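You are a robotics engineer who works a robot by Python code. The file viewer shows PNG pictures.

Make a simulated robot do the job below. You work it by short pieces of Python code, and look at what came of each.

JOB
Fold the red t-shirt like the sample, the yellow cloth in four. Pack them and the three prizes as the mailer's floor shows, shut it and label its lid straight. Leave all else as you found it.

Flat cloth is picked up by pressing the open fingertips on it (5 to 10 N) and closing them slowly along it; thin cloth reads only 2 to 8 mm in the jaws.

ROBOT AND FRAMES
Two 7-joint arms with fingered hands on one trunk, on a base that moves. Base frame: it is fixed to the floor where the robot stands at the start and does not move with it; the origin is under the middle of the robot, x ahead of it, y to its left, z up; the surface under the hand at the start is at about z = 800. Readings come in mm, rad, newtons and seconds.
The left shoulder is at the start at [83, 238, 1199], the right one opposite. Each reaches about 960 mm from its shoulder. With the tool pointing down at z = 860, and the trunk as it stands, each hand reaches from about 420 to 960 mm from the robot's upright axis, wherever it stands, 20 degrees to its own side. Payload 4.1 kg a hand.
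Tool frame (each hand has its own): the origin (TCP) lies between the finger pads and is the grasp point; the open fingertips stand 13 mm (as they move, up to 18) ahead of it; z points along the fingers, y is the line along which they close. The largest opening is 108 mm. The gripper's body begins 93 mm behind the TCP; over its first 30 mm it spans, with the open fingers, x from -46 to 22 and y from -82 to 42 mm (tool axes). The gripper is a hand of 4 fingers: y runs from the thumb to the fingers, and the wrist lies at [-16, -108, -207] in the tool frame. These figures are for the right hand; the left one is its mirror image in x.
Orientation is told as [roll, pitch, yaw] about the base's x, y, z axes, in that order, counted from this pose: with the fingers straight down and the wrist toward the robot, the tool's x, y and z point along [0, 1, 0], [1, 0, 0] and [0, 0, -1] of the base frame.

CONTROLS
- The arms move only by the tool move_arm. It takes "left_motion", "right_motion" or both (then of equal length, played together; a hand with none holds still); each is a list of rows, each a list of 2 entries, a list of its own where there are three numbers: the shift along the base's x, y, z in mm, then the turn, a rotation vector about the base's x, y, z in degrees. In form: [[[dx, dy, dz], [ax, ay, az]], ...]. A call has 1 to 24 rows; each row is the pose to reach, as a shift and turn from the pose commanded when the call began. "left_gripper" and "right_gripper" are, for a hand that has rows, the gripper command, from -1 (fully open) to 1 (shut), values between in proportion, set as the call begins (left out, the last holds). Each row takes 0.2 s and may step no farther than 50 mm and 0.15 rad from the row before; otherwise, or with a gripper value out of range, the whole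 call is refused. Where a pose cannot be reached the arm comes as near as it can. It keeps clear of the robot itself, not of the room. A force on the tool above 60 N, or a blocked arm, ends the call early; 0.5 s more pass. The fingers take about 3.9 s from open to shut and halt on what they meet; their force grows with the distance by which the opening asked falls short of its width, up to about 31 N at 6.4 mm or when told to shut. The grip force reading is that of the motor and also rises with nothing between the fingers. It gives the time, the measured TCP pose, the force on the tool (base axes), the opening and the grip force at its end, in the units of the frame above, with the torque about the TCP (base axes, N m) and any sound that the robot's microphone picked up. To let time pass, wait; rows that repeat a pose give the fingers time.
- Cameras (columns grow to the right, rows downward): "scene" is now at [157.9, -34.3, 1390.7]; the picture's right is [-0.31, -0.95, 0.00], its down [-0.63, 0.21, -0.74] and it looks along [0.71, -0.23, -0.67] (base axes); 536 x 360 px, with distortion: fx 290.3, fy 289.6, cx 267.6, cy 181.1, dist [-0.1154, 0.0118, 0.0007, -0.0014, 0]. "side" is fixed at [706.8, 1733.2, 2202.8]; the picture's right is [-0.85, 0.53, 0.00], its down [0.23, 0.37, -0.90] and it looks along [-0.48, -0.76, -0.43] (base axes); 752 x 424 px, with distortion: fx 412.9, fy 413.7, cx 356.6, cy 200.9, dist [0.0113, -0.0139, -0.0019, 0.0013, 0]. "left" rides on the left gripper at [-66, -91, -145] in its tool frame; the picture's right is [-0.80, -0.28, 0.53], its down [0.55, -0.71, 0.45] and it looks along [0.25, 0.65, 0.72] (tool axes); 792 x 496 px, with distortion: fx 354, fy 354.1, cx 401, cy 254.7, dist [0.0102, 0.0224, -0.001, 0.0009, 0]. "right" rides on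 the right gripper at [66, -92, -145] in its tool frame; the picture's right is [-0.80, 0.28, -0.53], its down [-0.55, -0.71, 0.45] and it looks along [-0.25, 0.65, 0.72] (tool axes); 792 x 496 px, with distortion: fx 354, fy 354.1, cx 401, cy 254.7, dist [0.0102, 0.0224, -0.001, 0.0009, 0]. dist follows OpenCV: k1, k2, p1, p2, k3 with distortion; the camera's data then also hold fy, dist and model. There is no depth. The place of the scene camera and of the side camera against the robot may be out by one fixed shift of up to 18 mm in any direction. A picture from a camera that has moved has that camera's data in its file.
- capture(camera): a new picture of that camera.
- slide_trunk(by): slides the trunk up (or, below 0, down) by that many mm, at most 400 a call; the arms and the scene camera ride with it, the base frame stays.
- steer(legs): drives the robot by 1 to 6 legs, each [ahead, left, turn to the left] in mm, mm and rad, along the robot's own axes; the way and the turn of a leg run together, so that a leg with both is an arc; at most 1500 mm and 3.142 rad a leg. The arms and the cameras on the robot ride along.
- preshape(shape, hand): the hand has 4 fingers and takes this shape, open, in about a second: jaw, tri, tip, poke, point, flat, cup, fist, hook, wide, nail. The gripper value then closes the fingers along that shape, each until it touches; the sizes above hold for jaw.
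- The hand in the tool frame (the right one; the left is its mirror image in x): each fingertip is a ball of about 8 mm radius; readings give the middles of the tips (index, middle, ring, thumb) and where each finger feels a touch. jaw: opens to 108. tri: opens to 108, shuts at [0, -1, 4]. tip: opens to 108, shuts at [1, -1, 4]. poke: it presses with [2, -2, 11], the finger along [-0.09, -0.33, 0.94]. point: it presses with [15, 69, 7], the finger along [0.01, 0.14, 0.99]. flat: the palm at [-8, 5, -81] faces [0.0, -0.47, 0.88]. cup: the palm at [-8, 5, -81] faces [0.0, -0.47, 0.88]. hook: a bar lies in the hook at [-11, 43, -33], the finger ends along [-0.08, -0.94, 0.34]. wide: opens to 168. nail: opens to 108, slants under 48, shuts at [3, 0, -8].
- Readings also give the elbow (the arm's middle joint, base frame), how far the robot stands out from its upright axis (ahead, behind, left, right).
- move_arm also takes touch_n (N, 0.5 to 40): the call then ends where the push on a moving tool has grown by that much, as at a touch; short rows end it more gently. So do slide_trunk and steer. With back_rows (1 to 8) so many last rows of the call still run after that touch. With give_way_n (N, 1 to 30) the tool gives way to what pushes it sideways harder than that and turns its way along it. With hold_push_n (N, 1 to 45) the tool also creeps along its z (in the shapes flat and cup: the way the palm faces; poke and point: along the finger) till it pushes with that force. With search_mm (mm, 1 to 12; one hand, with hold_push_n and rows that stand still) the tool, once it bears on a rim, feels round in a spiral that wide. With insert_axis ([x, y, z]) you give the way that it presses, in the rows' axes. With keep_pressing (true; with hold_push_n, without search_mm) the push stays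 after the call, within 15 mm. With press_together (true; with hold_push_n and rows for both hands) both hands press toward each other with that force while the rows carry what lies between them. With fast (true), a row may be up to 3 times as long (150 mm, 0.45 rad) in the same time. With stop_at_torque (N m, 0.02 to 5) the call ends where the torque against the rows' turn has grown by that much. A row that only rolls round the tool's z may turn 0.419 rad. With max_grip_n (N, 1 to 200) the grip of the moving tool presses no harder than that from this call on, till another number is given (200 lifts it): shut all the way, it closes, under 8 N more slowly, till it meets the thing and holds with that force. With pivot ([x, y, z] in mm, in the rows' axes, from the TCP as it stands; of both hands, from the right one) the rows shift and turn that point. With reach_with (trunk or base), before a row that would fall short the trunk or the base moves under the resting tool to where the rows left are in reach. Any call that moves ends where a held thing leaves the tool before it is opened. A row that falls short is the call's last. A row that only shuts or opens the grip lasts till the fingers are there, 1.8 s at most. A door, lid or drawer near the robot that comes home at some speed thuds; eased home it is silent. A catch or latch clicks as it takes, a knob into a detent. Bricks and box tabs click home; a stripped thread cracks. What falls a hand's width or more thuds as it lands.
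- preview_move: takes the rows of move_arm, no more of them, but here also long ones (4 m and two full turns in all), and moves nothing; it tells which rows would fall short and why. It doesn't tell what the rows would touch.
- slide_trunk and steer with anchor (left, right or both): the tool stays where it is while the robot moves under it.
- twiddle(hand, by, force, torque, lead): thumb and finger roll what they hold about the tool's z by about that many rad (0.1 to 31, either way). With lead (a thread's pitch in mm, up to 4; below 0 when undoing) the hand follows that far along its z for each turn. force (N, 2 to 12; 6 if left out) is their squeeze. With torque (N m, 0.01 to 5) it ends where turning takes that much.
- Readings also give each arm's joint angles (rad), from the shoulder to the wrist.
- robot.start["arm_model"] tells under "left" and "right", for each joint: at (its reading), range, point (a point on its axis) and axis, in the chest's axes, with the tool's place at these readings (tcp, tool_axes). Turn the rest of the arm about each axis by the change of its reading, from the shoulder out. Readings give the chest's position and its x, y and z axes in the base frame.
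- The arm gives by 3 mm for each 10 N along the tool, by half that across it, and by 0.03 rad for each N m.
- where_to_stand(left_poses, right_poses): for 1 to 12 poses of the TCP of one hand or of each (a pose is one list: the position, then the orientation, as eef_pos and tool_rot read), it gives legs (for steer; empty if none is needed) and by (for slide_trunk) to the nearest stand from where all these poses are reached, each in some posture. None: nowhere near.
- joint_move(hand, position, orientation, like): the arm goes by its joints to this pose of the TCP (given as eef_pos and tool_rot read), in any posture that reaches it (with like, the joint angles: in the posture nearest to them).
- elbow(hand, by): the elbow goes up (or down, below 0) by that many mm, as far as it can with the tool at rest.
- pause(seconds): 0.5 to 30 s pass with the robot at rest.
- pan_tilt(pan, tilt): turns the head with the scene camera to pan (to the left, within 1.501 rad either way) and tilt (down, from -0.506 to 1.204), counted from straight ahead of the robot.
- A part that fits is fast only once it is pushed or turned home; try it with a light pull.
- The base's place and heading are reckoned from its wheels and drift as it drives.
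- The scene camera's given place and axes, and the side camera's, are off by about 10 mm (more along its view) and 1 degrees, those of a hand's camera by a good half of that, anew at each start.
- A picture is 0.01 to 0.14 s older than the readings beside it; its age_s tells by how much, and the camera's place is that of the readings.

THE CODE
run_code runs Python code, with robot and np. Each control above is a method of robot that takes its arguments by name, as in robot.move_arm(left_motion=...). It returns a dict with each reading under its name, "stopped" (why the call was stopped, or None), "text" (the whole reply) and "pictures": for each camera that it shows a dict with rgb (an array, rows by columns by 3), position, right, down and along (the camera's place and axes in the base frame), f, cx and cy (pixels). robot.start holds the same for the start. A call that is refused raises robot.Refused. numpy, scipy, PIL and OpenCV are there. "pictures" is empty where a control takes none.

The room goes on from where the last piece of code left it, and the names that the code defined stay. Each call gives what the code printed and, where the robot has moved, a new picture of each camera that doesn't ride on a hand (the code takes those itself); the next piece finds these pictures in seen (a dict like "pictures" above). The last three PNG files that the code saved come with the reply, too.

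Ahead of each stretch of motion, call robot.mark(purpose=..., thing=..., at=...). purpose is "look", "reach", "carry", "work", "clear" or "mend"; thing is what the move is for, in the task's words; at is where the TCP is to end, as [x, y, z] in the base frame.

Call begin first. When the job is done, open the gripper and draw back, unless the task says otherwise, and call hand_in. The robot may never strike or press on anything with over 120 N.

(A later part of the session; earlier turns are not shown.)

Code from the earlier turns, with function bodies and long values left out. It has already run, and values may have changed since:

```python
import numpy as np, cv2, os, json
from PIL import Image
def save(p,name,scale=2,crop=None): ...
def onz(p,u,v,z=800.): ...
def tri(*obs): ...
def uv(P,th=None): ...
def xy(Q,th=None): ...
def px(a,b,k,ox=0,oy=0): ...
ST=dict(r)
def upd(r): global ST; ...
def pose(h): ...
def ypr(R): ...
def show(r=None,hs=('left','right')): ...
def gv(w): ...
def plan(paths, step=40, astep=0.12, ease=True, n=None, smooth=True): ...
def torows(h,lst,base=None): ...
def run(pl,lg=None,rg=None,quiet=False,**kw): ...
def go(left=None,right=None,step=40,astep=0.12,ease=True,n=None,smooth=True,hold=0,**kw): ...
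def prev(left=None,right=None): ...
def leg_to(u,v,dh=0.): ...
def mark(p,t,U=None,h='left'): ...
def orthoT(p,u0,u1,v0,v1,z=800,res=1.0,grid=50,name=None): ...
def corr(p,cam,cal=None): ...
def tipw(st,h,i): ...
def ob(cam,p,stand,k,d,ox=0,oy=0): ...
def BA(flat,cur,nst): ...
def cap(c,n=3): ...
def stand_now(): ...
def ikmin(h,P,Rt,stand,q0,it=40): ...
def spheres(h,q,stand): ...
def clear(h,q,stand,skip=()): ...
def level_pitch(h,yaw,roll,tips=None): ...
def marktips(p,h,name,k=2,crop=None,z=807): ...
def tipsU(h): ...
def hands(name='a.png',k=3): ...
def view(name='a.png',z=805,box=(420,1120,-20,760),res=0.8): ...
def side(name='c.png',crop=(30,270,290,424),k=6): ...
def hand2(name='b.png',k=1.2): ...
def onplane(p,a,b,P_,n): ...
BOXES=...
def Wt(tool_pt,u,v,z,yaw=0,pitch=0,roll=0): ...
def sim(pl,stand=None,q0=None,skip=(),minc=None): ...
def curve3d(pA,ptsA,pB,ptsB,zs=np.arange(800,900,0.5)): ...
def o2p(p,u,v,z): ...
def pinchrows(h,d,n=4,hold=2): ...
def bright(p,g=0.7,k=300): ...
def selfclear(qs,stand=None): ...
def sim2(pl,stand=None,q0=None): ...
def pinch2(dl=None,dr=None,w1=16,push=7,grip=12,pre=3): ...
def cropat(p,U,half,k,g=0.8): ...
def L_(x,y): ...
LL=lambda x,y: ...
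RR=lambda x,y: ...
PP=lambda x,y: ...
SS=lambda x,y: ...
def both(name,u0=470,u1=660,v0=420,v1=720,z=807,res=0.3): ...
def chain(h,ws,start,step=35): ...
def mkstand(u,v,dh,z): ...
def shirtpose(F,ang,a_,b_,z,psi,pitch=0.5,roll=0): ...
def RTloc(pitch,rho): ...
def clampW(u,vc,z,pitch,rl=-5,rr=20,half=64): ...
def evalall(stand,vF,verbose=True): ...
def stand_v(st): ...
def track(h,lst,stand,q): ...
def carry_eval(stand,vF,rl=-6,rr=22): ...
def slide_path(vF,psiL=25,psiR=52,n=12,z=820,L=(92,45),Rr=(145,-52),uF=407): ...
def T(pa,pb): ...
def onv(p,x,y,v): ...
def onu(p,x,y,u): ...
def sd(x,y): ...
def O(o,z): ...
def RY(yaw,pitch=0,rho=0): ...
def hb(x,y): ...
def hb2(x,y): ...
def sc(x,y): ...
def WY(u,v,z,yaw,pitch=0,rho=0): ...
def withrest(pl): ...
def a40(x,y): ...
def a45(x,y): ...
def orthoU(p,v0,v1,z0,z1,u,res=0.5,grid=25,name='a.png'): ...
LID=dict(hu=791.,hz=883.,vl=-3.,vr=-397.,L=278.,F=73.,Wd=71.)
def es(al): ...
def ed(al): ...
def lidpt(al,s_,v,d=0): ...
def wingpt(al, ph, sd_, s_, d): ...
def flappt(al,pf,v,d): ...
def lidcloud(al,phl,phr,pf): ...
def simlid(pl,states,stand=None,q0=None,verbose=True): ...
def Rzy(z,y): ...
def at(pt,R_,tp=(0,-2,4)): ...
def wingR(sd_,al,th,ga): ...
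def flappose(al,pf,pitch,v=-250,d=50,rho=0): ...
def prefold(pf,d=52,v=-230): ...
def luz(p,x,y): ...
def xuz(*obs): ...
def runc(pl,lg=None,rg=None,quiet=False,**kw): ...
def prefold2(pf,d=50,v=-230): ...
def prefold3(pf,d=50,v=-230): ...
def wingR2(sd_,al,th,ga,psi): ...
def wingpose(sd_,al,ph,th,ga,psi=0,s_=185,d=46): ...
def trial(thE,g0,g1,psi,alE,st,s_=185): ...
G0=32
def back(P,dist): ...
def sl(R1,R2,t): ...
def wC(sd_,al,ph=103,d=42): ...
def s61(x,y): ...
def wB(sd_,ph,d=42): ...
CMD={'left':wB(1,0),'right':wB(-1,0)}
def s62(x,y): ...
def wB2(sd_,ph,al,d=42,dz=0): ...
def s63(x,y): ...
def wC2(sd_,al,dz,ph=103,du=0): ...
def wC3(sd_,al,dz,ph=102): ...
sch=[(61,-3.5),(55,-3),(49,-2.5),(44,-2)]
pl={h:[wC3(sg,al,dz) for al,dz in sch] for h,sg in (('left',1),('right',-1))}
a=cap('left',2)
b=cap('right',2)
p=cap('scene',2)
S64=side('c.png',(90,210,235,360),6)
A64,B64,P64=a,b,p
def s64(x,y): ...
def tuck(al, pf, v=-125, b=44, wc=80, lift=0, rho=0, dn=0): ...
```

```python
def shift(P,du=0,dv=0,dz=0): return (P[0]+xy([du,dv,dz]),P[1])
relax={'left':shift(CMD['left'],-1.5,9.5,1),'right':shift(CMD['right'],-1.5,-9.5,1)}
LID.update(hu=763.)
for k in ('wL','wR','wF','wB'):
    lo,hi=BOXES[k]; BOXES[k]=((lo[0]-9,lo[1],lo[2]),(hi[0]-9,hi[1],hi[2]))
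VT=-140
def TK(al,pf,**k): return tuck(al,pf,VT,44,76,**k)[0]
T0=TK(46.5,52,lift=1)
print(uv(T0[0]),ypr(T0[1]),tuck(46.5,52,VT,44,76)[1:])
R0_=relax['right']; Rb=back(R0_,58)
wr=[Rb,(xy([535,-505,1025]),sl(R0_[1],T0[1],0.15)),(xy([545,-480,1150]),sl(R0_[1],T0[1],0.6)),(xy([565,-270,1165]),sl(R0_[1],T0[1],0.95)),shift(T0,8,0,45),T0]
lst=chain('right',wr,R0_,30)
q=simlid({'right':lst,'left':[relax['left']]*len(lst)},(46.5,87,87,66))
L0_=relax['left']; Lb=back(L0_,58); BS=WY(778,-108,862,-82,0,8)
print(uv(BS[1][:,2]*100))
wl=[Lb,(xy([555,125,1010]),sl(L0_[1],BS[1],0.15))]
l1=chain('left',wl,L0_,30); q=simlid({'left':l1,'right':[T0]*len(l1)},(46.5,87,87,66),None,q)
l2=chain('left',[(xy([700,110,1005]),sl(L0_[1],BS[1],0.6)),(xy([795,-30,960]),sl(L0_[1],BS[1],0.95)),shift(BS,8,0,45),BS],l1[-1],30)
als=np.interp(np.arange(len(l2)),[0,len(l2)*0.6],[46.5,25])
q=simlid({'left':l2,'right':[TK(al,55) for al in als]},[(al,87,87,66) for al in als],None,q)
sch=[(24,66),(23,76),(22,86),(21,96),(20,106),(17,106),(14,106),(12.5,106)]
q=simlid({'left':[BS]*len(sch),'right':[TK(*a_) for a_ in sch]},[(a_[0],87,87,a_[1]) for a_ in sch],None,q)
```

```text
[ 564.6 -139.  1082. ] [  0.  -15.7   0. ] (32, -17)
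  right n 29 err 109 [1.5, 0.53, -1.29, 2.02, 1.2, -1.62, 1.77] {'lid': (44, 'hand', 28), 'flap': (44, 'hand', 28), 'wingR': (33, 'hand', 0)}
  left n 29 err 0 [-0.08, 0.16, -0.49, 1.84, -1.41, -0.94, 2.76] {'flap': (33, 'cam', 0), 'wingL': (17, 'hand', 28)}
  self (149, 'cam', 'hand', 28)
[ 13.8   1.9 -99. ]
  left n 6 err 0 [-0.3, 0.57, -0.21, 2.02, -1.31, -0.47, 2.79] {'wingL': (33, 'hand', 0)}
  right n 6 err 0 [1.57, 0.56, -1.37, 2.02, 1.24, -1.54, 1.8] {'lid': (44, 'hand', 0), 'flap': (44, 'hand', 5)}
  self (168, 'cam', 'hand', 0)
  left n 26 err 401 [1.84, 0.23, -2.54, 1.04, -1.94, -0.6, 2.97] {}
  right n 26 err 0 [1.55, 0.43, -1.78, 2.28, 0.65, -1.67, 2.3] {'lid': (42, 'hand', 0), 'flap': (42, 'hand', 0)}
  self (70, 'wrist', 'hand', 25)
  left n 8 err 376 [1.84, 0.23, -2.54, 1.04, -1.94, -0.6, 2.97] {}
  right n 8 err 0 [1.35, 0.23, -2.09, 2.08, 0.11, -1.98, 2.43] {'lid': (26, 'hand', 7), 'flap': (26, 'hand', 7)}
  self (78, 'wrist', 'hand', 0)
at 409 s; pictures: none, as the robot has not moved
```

```python
def errs(h,lst,q,stand=None):
    stand=stand or stand_now(); out=[]
    for P_,R_ in lst:
        q,ep,er,_=ikmin(h,P_,R_,stand,q); out.append(round(ep+3*er))
    return out,q
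VT=-160
def TK(al,pf,**k): return tuck(al,pf,VT,44,76,rho=14,**k)[0]
T0=TK(46.5,52,lift=1)
Rb=back(R0_,50)
wr=[Rb,(xy([560,-500,1020]),sl(R0_[1],RY(0,40,14),0.35)),WY(575,-505,1110,0,35,14),WY(585,-330,1165,0,5,14),shift(T0,8,0,45),T0]
lst=chain('right',wr,R0_,30)
qr=np.array(ST['right_joint angles']); ql=np.array(ST['left_joint angles'])
print(errs('right',lst,qr)[0])
q=simlid({'right':lst,'left':[relax['left']]*len(lst)},(46.5,87,87,66))
BS=WY(778,-122,862,-82,0,8); Lb=back(L0_,50)
l1=chain('left',[Lb,(xy([565,105,1020]),sl(L0_[1],RY(0,40,0),0.35))],L0_,30); print(errs('left',l1,ql)[0]); q=simlid({'left':l1,'right':[T0]*len(l1)},(46.5,87,87,66),None,q)
l2=chain('left',[WY(650,130,1020,-15,32,0),WY(770,20,975,-55,8,5),shift(BS,10,0,50),BS],l1[-1],30)
als=np.interp(np.arange(len(l2)),[0,len(l2)*0.6],[46.5,25]); print(errs('left',l2,q['left'])[0])
q=simlid({'left':l2,'right':[TK(al,55) for al in als]},[(al,87,87,66) for al in als],None,q)
q=simlid({'left':[BS]*len(sch),'right':[TK(*a_) for a_ in sch]},[(a_[0],87,87,a_[1]) for a_ in sch],None,q)
print(robot.preview_move(right_motion=torows('right',wr+[TK(35,55),TK(25,55),TK(22,86),TK(20,106),TK(12.5,106)],pose('right')))['text'])
print(robot.preview_move(left_motion=torows('left',[Lb,l1[-1],WY(650,130,1020,-15,32,0),WY(770,20,975,-55,8,5),shift(BS,10,0,50),BS],pose('left')))['text'])
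```

```text
[0, 0, 0, 0, 0, 0, 0, 0, 0, 0, 0, 0, 0, 0, 0, 16, 34, 38, 28, 8, 0, 0, 0, 0, 0, 0, 0, 0, 0]
  right n 29 err 38 [1.37, 0.68, -1.23, 2.15, 1.1, -1.45, 1.85] {'lid': (38, 'hand', 28), 'flap': (38, 'hand', 28), 'wingR': (31, 'hand', 0)}
  left n 29 err 0 [-0.08, 0.16, -0.49, 1.84, -1.41, -0.94, 2.76] {'flap': (33, 'cam', 0), 'wingL': (17, 'hand', 28)}
  self (164, 'cam', 'hand', 28)
[0, 0, 0, 0, 0, 0, 0]
  left n 7 err 0 [-0.21, 0.51, -0.35, 2.14, -1.0, -0.76, 2.19] {'wingL': (31, 'hand', 0)}
  right n 7 err 0 [1.4, 0.7, -1.27, 2.15, 1.11, -1.42, 1.87] {'lid': (38, 'hand', 0), 'flap': (38, 'hand', 0)}
  self (180, 'cam', 'hand', 0)
[0, 0, 0, 0, 0, 0, 0, 0, 0, 0, 0, 0, 0, 0, 0, 0, 0, 0, 0, 0, 0, 0, 0, 0, 0]
  left n 25 err 0 [1.47, 0.5, -2.33, 0.94, 0.3, 0.56, 1.16] {'lid': (30, 'hand', 24), 'wB': (26, 'hand', 24)}
  right n 25 err 0 [1.19, 0.59, -1.6, 2.36, 0.31, -1.63, 2.13] {'lid': (37, 'hand', 24), 'flap': (37, 'hand', 24)}
  self (168, 'cam', 'hand', 22)
  left n 8 err 0 [1.4, 0.52, -2.17, 0.88, 0.04, 0.59, 1.31] {'lid': (30, 'hand', 7), 'wB': (26, 'hand', 0)}
  right n 8 err 0 [0.95, 0.48, -1.83, 2.1, -0.44, -1.69, 2.11] {'lid': (21, 'hand', 4), 'flap': (21, 'hand', 4)}
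  self (168, 'cam', 'hand', 4)
every row is in reach
right fingertips at the last pose, as now bent (base frame): [[536.0, -93.0, 923.0], [538.0, -112.0, 917.0], [536.0, -130.0, 915.0], [523.0, -103.0, 914.0]]
every row is in reach
left fingertips at the last pose, as now bent (base frame): [[782.0, -57.0, 854.0], [799.0, -50.0, 860.0], [815.0, -43.0, 864.0], [785.0, -37.0, 857.0]]
at 409 s; pictures: scene, side
```

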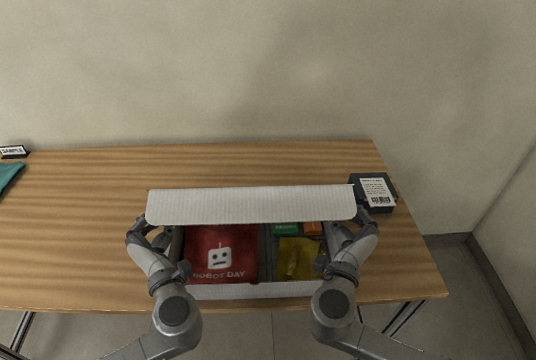

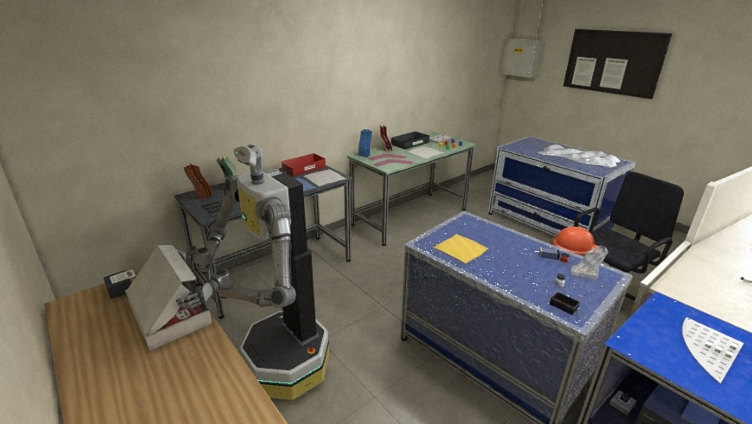

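```python
mark('work','mailer lid wings',uv(relax['left'][0]))
r=runc({h:[shift(CMD[h],-0.7,sg*5,0.5),relax[h]] for h,sg in (('left',1),('right',-1))})
mark('reach','mailer lid flap',uv(T0[0]))
r=runc({'right':[CMD['right']]*4},rg=gv(30)); show(r,['left'])
R0_=CMD['right']
wr=[shift(R0_,-70,0,0),(xy([540,-505,995]),sl(R0_[1],RY(0,45,14),0.25)),WY(640,-525,1085,0,40,14),WY(640,-350,1160,0,8,14),shift(T0,14,-10,50)]
pl=plan({'right':wr},step=38,astep=0.14)
print(errs('right',pl['right'],np.array(ST['right_joint angles']))[0])
q=simlid(withrest(pl),(46.5,87,87,66))
print([uv(P_).round().tolist() for P_,R_ in pl['right'][:10]])
```

```text
t 409.9 stopped: None | base [  22. -202.] -0.002 chest z 1276.1
  left uvz [600.2   1.9 985.5] ypr [ 78.6  11.8 -83.1] F [-0.9  1.4  0.5] w 1.1 g 14.4 elb [190. 214. 950.] q [0.21, 0.56, -0.95, 1.89, -1.12, -1.48, 2.95]
  right uvz [ 601.1 -403.8  987.1] ypr [-78.6  12.2  83.1] F [ 1.3 -0.2  2.3] w 2.9 g 14.0 elb [ 187. -613.  945.] q [0.2, 0.53, -0.93, 1.88, -1.14, -1.46, 2.93]
    left_touch : [[-11.2, 0.7, 5.6], None, None, [0.1, -5.0, 1.9]]
    right_touch : [[6.9, 0.9, 3.7], None, [-26.7, -5.9, -0.1], [0.1, -3.6, 1.7]]
    left joints allow a turn about the tool's z of : [3.142, -1.571]
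    right joints allow a turn about the tool's z of : [1.571, -3.142]
t 412.2 stopped: None | base [  22. -202.] -0.002 chest z 1276.1
  right uvz [ 600.9 -402.5  985.6] ypr [-78.2  12.4  82.9] F [0.6 0.  0.9] w 28.3 g 0.1 elb [ 187. -614.  945.] q [0.2, 0.54, -0.94, 1.87, -1.14, -1.46, 2.93]
    left_mean force : [-2.84, 0.94, 3.73]
    left_touch : [[-8.0, 1.4, 4.9], None, [26.5, -4.5, 0.4], [0.2, -3.9, 2.0]]
    right_mean force : [0.45, -0.23, 1.28]
    right joints allow a turn about the tool's z of : [1.571, -3.142]
t 412.2 stopped: None | base [  22. -202.] -0.002 chest z 1276.1
  left uvz [600.4   0.7 985.6] ypr [ 78.3  12.  -82.9] F [-2.8  1.1  4.6] w 0.9 g 14.2 elb [191. 214. 951.] q [0.21, 0.56, -0.95, 1.89, -1.12, -1.48, 2.95]
    left_mean force : [-2.84, 0.94, 3.73]
    left_touch : [[-8.0, 1.4, 4.9], None, [26.5, -4.5, 0.4], [0.2, -3.9, 2.0]]
    right_mean force : [0.45, -0.23, 1.28]
    right joints allow a turn about the tool's z of : [1.571, -3.142]
[0, 0, 0, 0, 0, 0, 0, 0, 0, 0, 0, 0, 0, 0, 0, 0, 0, 0, 0, 0, 0, 0, 0, 0, 0, 0, 0, 0, 0]
  right n 29 err 0 [1.5, 0.75, -1.23, 2.12, 1.25, -1.41, 1.82] {'wingR': (31, 'hand', 0)}
  left n 29 err 0 [-0.09, 0.15, -0.48, 1.85, -1.41, -0.94, 2.76] {'flap': (34, 'cam', 0), 'wingL': (18, 'hand', 28)}
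  self (177, 'wrist', 'wrist', 0)
[[574.0, -403.0, 985.0], [550.0, -403.0, 984.0], [535.0, -403.0, 984.0], [532.0, -405.0, 985.0], [533.0, -427.0, 986.0], [535.0, -462.0, 989.0], [538.0, -495.0, 992.0], [542.0, -507.0, 997.0], [550.0, -511.0, 1003.0], [563.0, -515.0, 1012.0]]
at 412 s; pictures: scene, side
```

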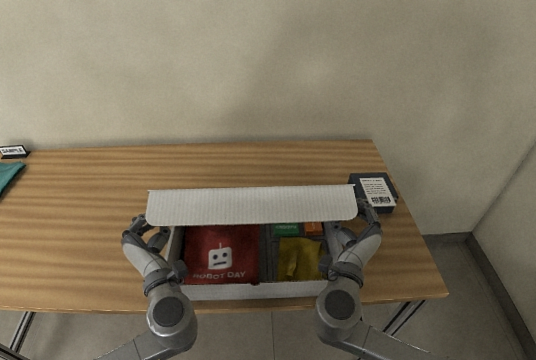

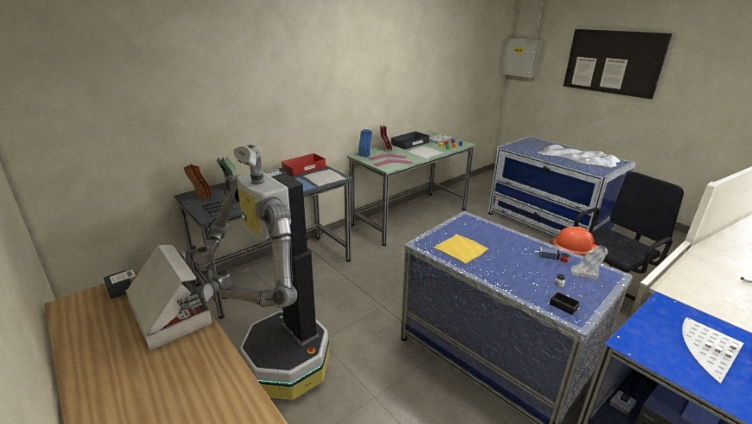

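```python
r=run(pl,rg=gv(60)); CMD['right']=pl['right'][-1]; show(r,['left'])
B65=cap('right',3); P65=cap('scene',3); A65=cap('left',2)
Image.fromarray(np.hstack([A65['rgb'],B65['rgb']]).astype(np.uint8)).save('b.png')
save(P65,'a.png',4,(100,100,410,340))
S65=side('c.png',(90,210,235,360),6); print(tipsU('right'))
```

```text
t 420.7 stopped: None | base [  22. -202.] -0.002 chest z 1276.2
  right uvz [ 578.5 -170.1 1132. ] ypr [ -0.3 -15.5  13.8] F [ 1. -1.  0.] w 58.9 g 0.1 elb [ 465. -574. 1356.] q [1.59, 0.78, -1.33, 2.13, 1.27, -1.33, 1.86]
    left_touch : [[-10.0, -0.4, 5.3], None, None, [-0.2, -5.3, 2.1]]
    right joints allow a turn about the tool's z of : [2.094, -4.189]
t 420.7 stopped: None | base [  22. -202.] -0.002 chest z 1276.2
  left uvz [600.6  -0.3 985.3] ypr [ 78.3  11.9 -82.8] F [-3.4 -0.6  3.7] w 0.4 g 14.0 elb [190. 214. 950.] q [0.21, 0.56, -0.95, 1.89, -1.12, -1.48, 2.95]
    left_touch : [[-10.0, -0.4, 5.3], None, None, [-0.2, -5.3, 2.1]]
    right joints allow a turn about the tool's z of : [2.094, -4.189]
[[614.4, -160.2, 1120.6], [612.4, -179.0, 1116.4], [613.3, -196.3, 1116.0], [541.0, -172.5, 1137.9]]
at 421 s; pictures: scene, side, b.png, a.png, c.png
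```

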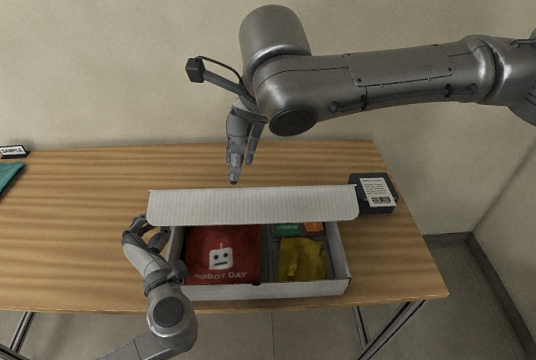

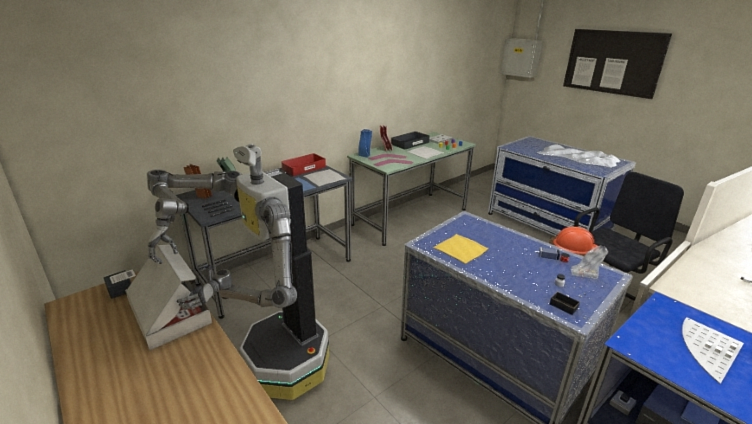

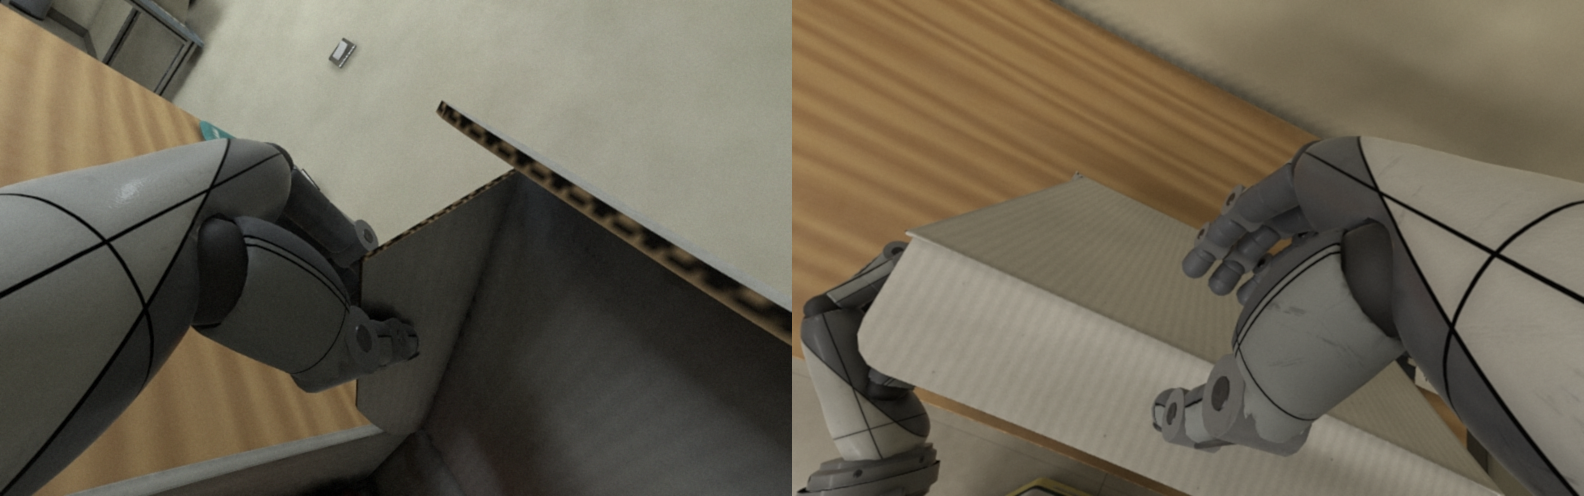

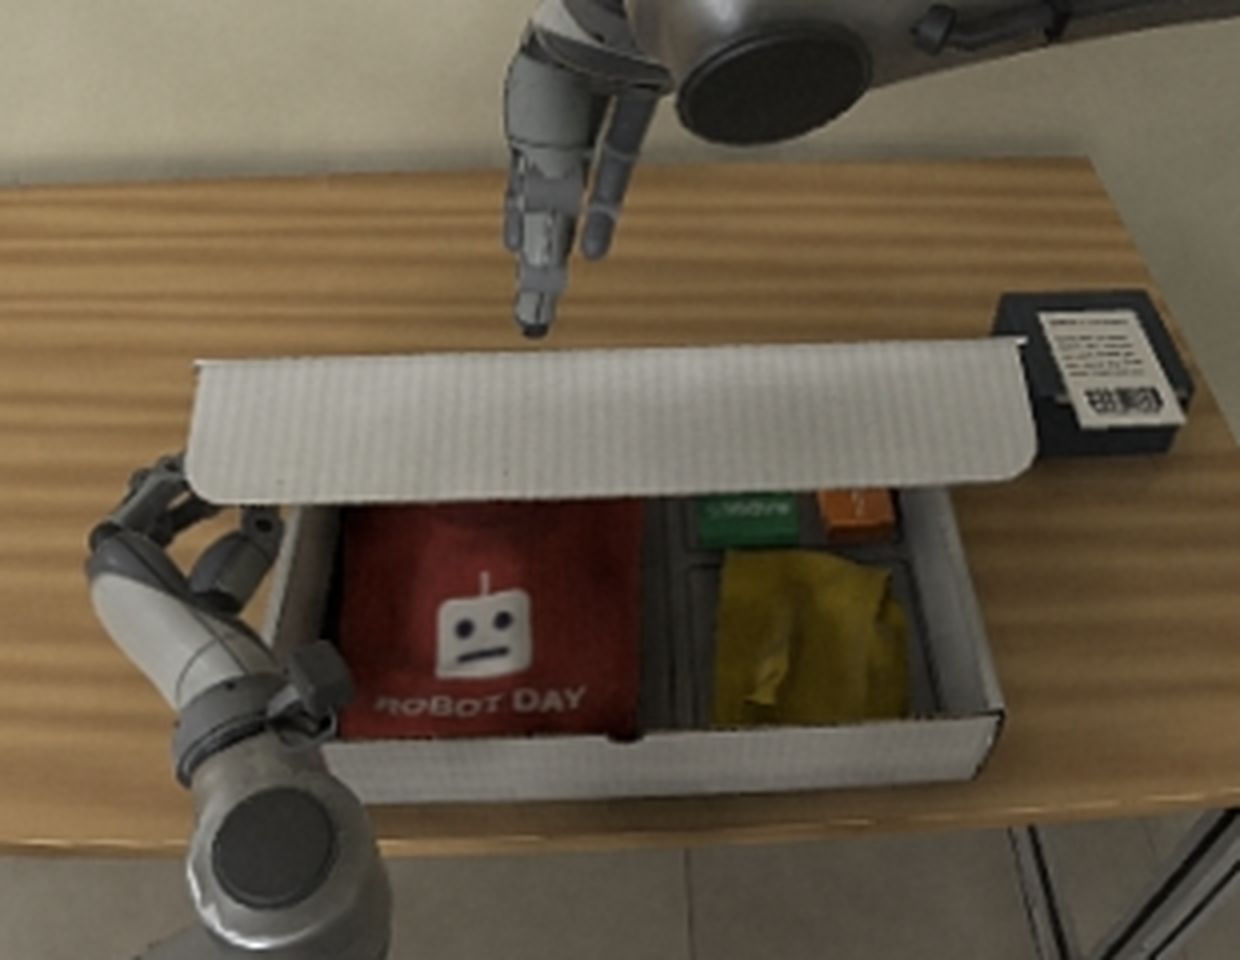

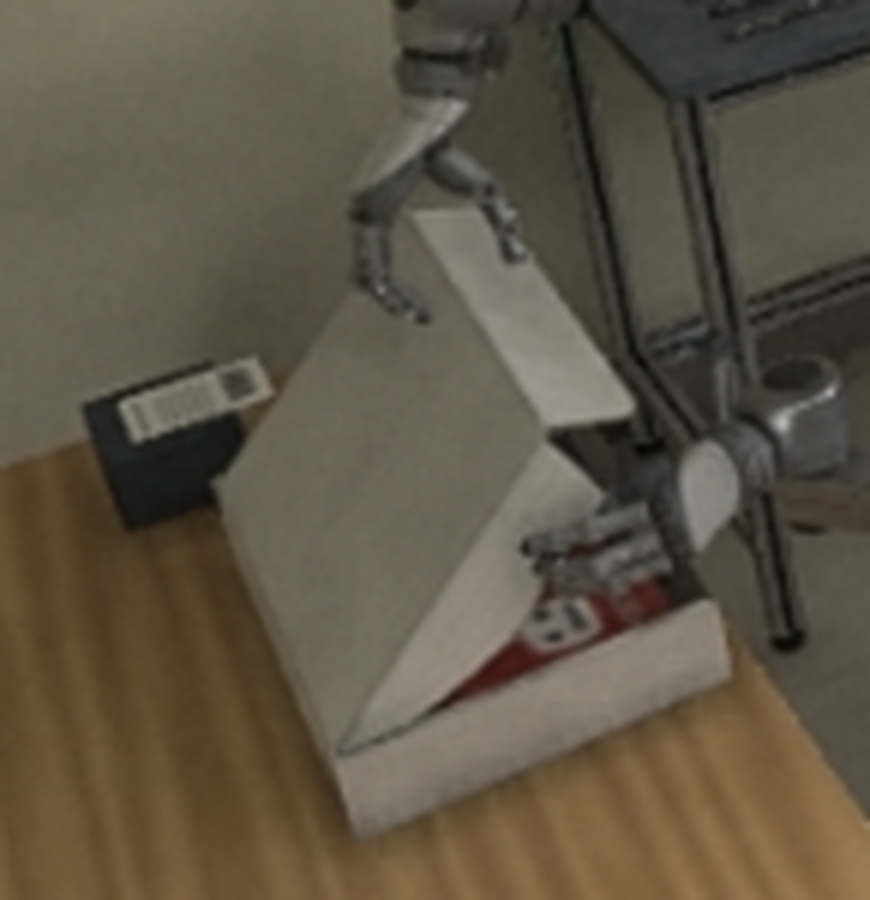

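```python
def s65(x,y): return (P65,*px(x,y,4,100,100))
C=xuz((B65,300,312),s65(500,353)); E=xuz((B65,280,452),s65(500,500),(A65,600,222))
print('crease',C,'edge',E,np.linalg.norm(C-E))
print('hinge corner',uv(onz(B65,286,174,885)),uv(onz(B65,450,252,885)),'lid corner',uv(tri((B65,113,234),s65(193,363))[0]))
print('front',[uv(onz(*s65(*q_),885)).round(1).tolist() for q_ in [(340,742),(1003,712),(627,736)]],uv(onz(*s65(978,778),802)))
print('model crease',lidpt(46.5,278,0),'finger target',uv(T0[0]+T0[1]@np.array([-10,37,4])))
```

```text
crease [ 575.2 1081.7] edge [ 503.3 1061.5] 74.68366621959588
hinge corner [766.2   3.3 885. ] [ 764.2 -236.9  885. ] lid corner [ 573.5   -6.1 1082.4]
front [[481.4, -52.6, 885.0], [485.2, -411.1, 885.0], [481.1, -205.9, 885.0]] [ 485.7 -414.1  802. ]
model crease [ 571.6    0.  1084.7] finger target [ 598.5 -168.6 1066.1]
at 421 s; pictures: none, as the robot has not moved
```

```python
LID.update(hu=765.,L=276.,vl=-7.,vr=-401.)
T0=TK(46,52,lift=2)
pl=plan({'right':[shift(T0,10,0,16),T0]},step=16)
r=runc(pl); show(r,['left'])
mark('reach','mailer (back wall)',uv(BS[0]))
r=runc({'left':[CMD['left']]*4},lg=gv(30)); show(r,['right'])
P66=cap('scene',2); save(P66,'a.png',4,(100,100,410,340))
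S66=side('c.png',(90,210,235,360),6)
```

```text
t 422.2 stopped: None | base [  22. -202.] -0.002 chest z 1276.2
  right uvz [ 566.9 -160.2 1081. ] ypr [ -0.1 -14.3  14.2] F [ 2.3 -0.4  4.7] w 59.5 g 0.0 elb [ 472. -568. 1323.] q [1.52, 0.73, -1.41, 2.17, 1.11, -1.3, 1.94]
    left_touch : [[-10.8, -0.2, 4.8], None, None, [0.5, -5.5, 1.8]]
    right_touch : [None, [-13.8, 36.4, 11.5], None, None]
    right joints allow a turn about the tool's z of : [2.094, -4.363]
t 422.2 stopped: None | base [  22. -202.] -0.002 chest z 1276.2
  left uvz [600.1   0.1 984.4] ypr [ 78.2  11.9 -82.8] F [-3.9  0.3  0.4] w 0.2 g 14.1 elb [190. 214. 950.] q [0.21, 0.56, -0.96, 1.89, -1.12, -1.48, 2.95]
    left_touch : [[-10.8, -0.2, 4.8], None, None, [0.5, -5.5, 1.8]]
    right_touch : [None, [-13.8, 36.4, 11.5], None, None]
    right joints allow a turn about the tool's z of : [2.094, -4.363]
t 424.4 stopped: None | base [  22. -202.] -0.002 chest z 1276.2
  left uvz [600.7   0.1 984.8] ypr [ 78.2  12.1 -82.8] F [-2.2  0.9  3.7] w 29.3 g 0.1 elb [190. 214. 951.] q [0.21, 0.56, -0.96, 1.89, -1.12, -1.48, 2.95]
    left_mean force : [-2.8, 0.65, 2.85]
    right_mean force : [1.89, -0.29, 3.59]
    right_touch : [None, [-14.0, 37.0, 13.7], None, None]
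    left joints allow a turn about the tool's z of : [3.142, -1.571]
t 424.4 stopped: None | base [  22. -202.] -0.002 chest z 1276.2
  right uvz [ 567.  -159.8 1079.6] ypr [ -0.1 -14.5  14.1] F [ 1.7 -0.2  2.8] w 60.0 g 0.0 elb [ 472. -567. 1323.] q [1.52, 0.73, -1.41, 2.17, 1.11, -1.3, 1.94]
    left_mean force : [-2.8, 0.65, 2.85]
    right_mean force : [1.89, -0.29, 3.59]
    right_touch : [None, [-14.0, 37.0, 13.7], None, None]
    left joints allow a turn about the tool's z of : [3.142, -1.571]
at 424 s; pictures: scene, side, a.png, c.png
```

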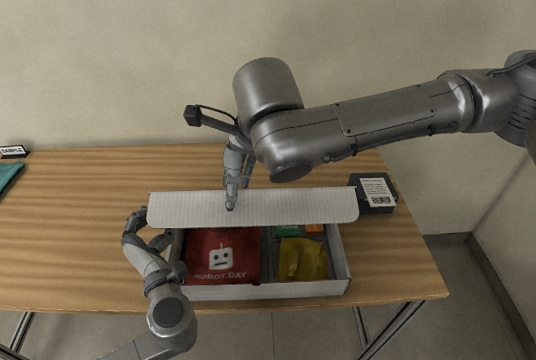

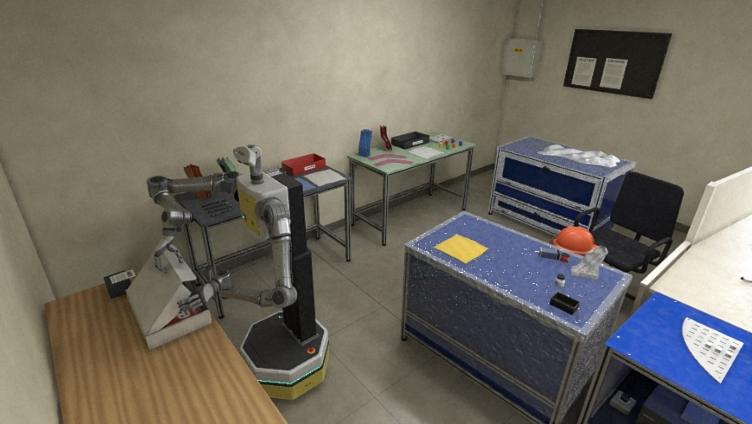

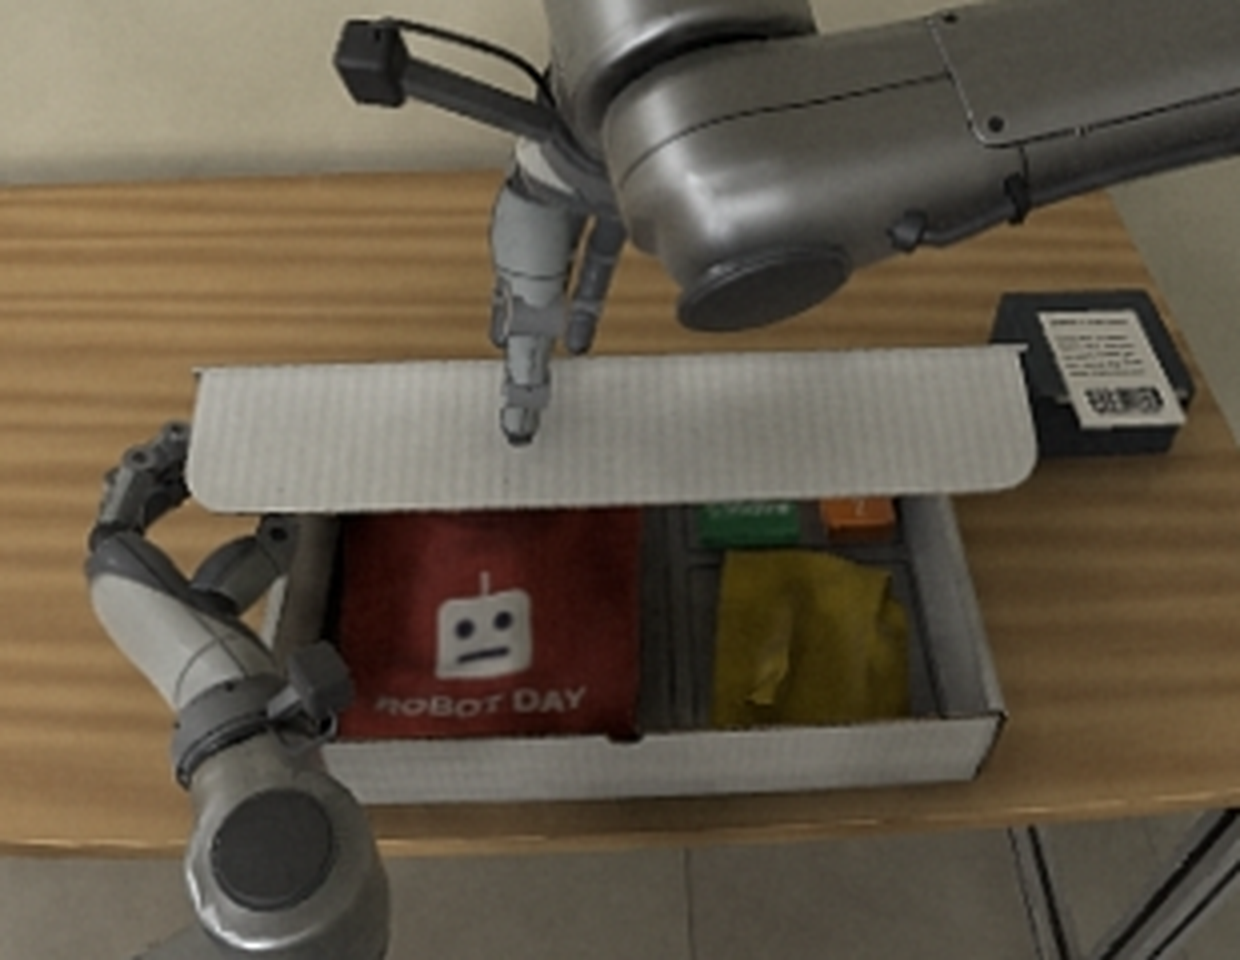

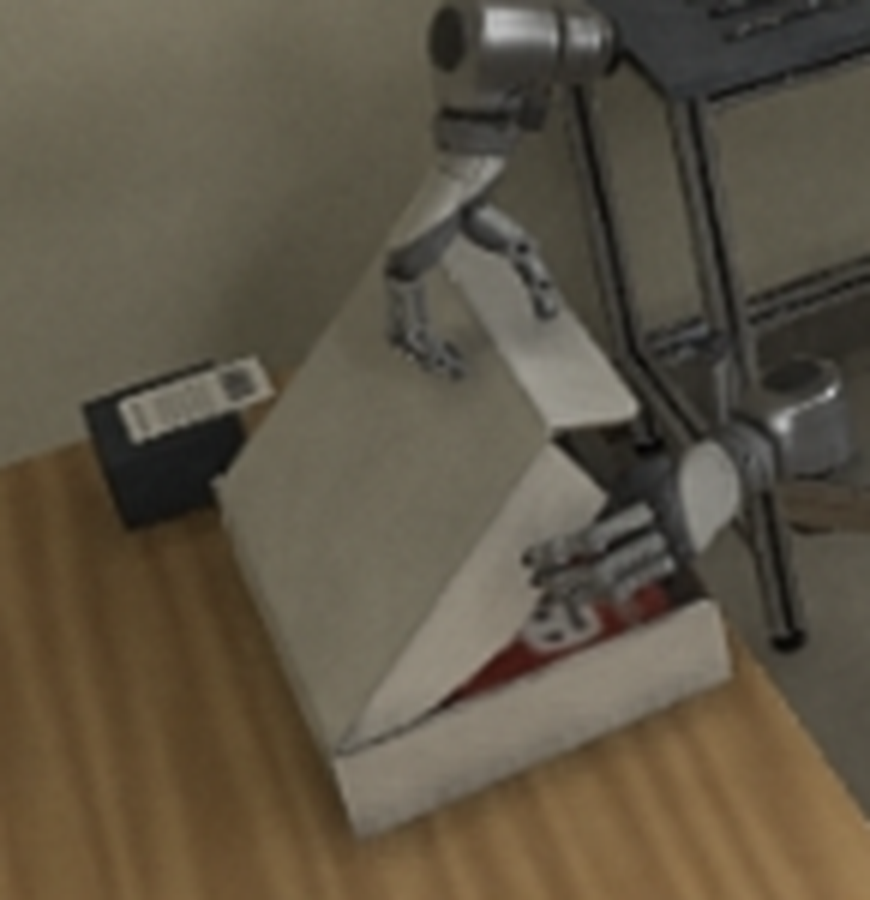

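```python
L0_=CMD['left']; BS=WY(781,-125,862,-82,0,8)
pl=plan({'left':[shift(L0_,-72,0,-2),(xy([538,105,993]),sl(L0_[1],RY(0,45,0),0.25))]},step=36,astep=0.14,ease=False)
q=simlid(withrest(pl),(45,87,87,66))
w2=[WY(650,135,1015,-12,36,0),WY(772,25,980,-52,10,5),shift(BS,14,6,62)]
l2=chain('left',w2,pl['left'][-1],42)
# keep the turn per row under the limit
n=len(l2); als=np.interp(np.arange(n),[0,1,n*0.75],[45.5,45,25])
p2={'left':pl['left']+l2,'right':[CMD['right']]*len(pl['left'])+[TK(al,55,lift=2) for al in als]}
simlid(p2,[(45,87,87,66)]*len(pl['left'])+[(al,87,87,66) for al in als]); print(len(p2['left']))
n1=len(pl['left'])
r=runc(pl)
if not r['stopped']:
    mark('work','mailer lid',uv(TK(25,55)[0]))
    r=runc({h:p2[h][n1:] for h in p2})
A67=cap('left',3); B67=cap('right',3); P67=cap('scene',3)
Image.fromarray(np.hstack([A67['rgb'],B67['rgb']]).astype(np.uint8)).save('b.png')
save(P67,'a.png',4,(100,100,410,340))
S67=side('c.png',(90,210,235,360),6); print(tipsU('right'))
```

```text
left n 6 err 0 [-0.09, 0.88, -0.75, 2.09, -1.16, -1.2, 2.78] {'wingL': (40, 'hand', 0)}
  right n 6 err 0 [1.52, 0.73, -1.42, 2.16, 1.11, -1.29, 1.94] {'lid': (43, 'hand', 0), 'flap': (44, 'hand', 5)}
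  self (192, 'cam', 'hand', 0)
  left n 29 err 0 [1.51, 0.55, -2.2, 0.89, 0.04, 0.66, 1.37] {'wingL': (40, 'hand', 0)}
  right n 29 err 0 [1.24, 0.6, -1.65, 2.36, 0.28, -1.62, 2.18] {'lid': (37, 'hand', 6), 'flap': (38, 'hand', 6)}
  self (174, 'cam', 'hand', 28)
29
t 426.2 stopped: None | base [  22. -202.] -0.002 chest z 1275.9
  left uvz [536.5 105.5 993.5] ypr [ 67.6  27.9 -70.8] F [-1.2 -1.4  0.9] w 29.1 g 0.0 elb [ 125.  345. 1052.] q [0.05, 1.01, -0.96, 2.11, -1.11, -1.38, 2.88]
    right_touch : [None, [-14.2, 37.2, 13.6], None, None]
    left joints allow a turn about the tool's z of : [5.76, -2.094]
t 431.5 stopped: None | base [  22. -202.] -0.002 chest z 1278.0
  left uvz [ 794.3 -118.8  925.1] ypr [-82.1   0.3   8.1] F [-0.7  0.8  1.1] w 29.1 g 0.0 elb [ 482.  127. 1261.] q [1.44, 0.59, -1.99, 0.86, -0.26, 0.69, 1.51]
  right uvz [ 509.7 -160.2  994.2] ypr [-0.1  8.3 13.9] F [ 1.2 -1.4  2.2] w 60.0 g 0.1 elb [ 473. -546. 1225.] q [1.32, 0.6, -1.73, 2.37, 0.3, -1.6, 2.26]
    right_touch : [None, [-15.1, 36.8, 12.4], None, None]
    left joints allow a turn about the tool's z of : [0.349, -3.142]
    right joints allow a turn about the tool's z of : [0.873, -5.585]
[[547.1, -150.1, 998.2], [548.5, -168.6, 993.5], [548.1, -186.2, 993.6], [473.0, -162.8, 984.4]]
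at 431 s; pictures: scene, side, b.png, a.png, c.png
```

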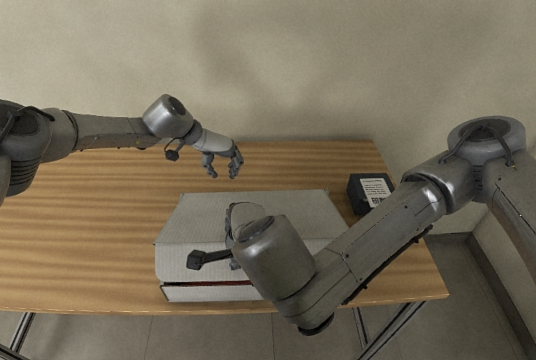

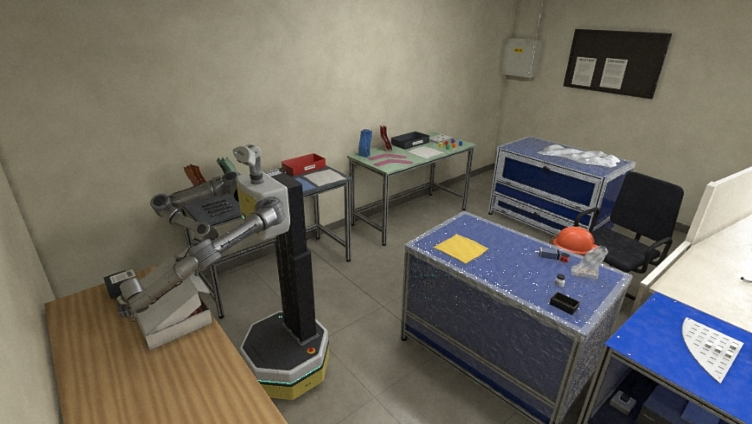

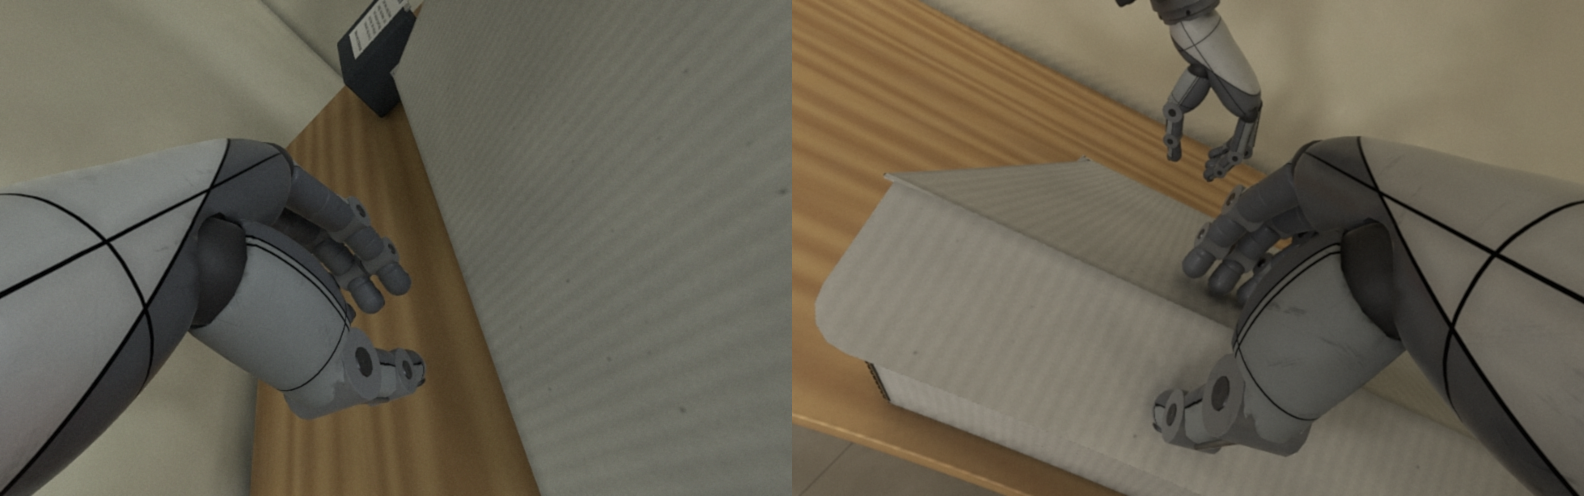

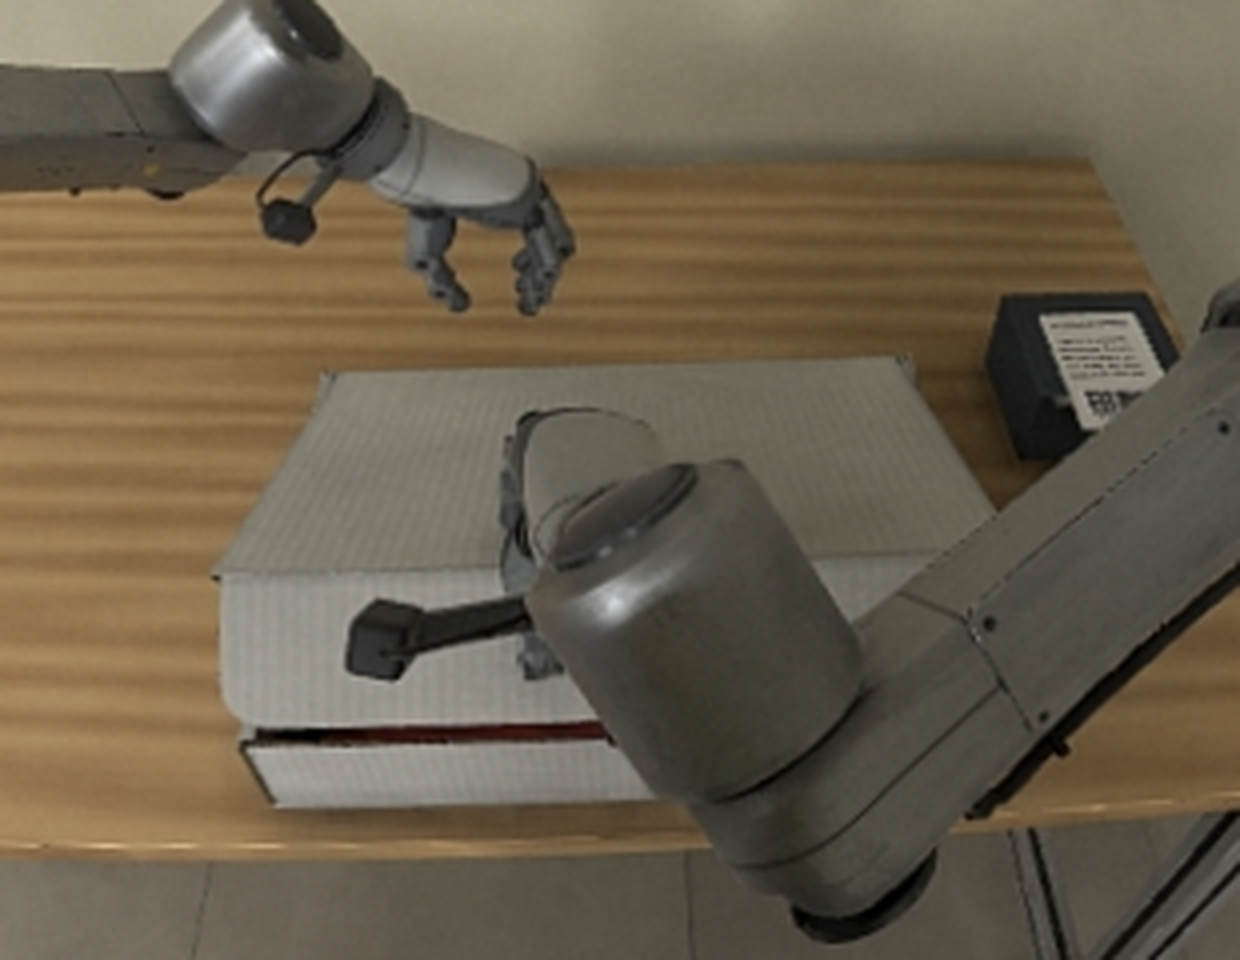

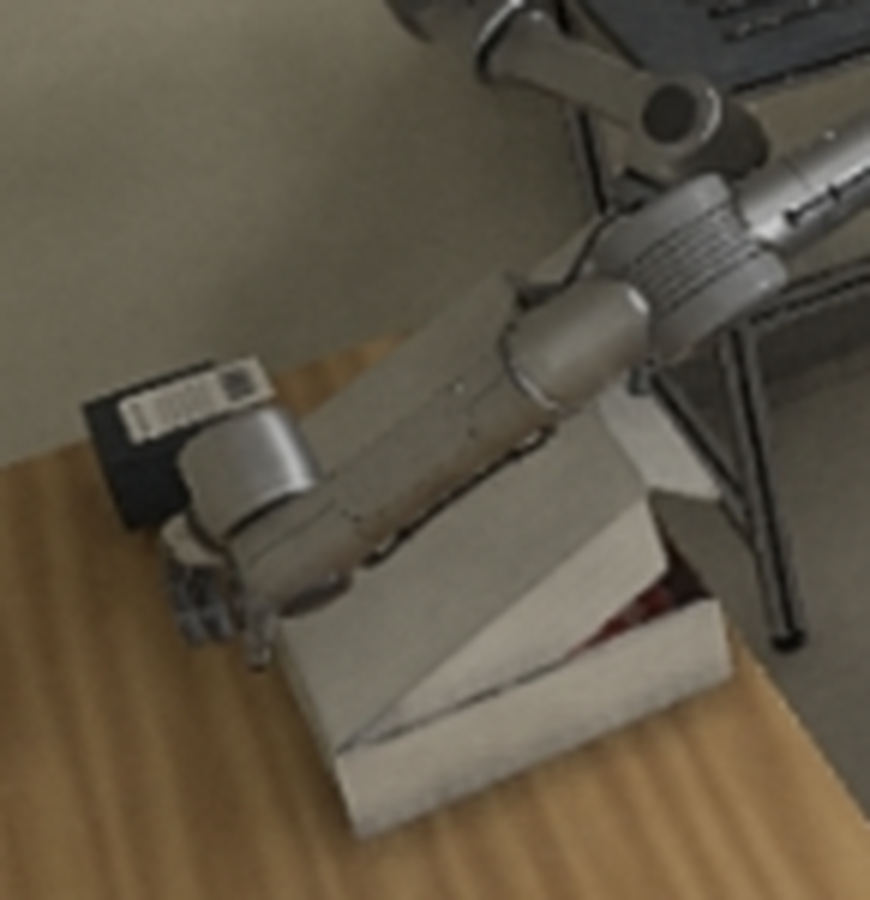

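```python
def s67(x,y): return (P67,*px(x,y,4,100,100))
print('hinge',[uv(onz(A67,*q_,885)).round(1).tolist() for q_ in [(400,95),(430,180),(485,340),(540,492)]],[uv(onz(B67,*q_,885)).round(1).tolist() for q_ in [(292,157),(400,208)]],[uv(onz(*s67(*q_),885)).round(1).tolist() for q_ in [(325,372),(912,354)]])
print('front',uv(onz(B67,74,362,885)),uv(onz(B67,98,402,802)),uv(onz(B67,330,492,802)),[uv(onz(*s67(*q_),885)).round(1).tolist() for q_ in [(240,742),(600,737)]])
print('crease',xuz((B67,250,247),s67(400,570)),'edge',xuz((B67,300,453),s67(400,728)),'model',lidpt(25,276,0),flappt(25,66,0,73))
save(bright(B67,0.8,380),'b.png',3,(0,140,480,496))
```

```text
hinge [[766.9, -357.7, 885.0], [765.9, -233.2, 885.0], [765.9, -104.0, 885.0], [765.1, -36.6, 885.0]] [[761.6, 3.5, 885.0], [762.6, -138.7, 885.0]] [[762.8, 3.1, 885.0], [766.5, -412.3, 885.0]]
front [477.4  -3.2 885. ] [484.1   5.2 802. ] [ 484.7 -181.6  802. ] [[483.6, 2.6, 885.0], [482.9, -191.1, 885.0]]
crease [518.2 993.5] edge [456.9 950.2] model [514.9   0.  999.6] [459.8   0.  951.8]
at 431 s; pictures: b.png
```

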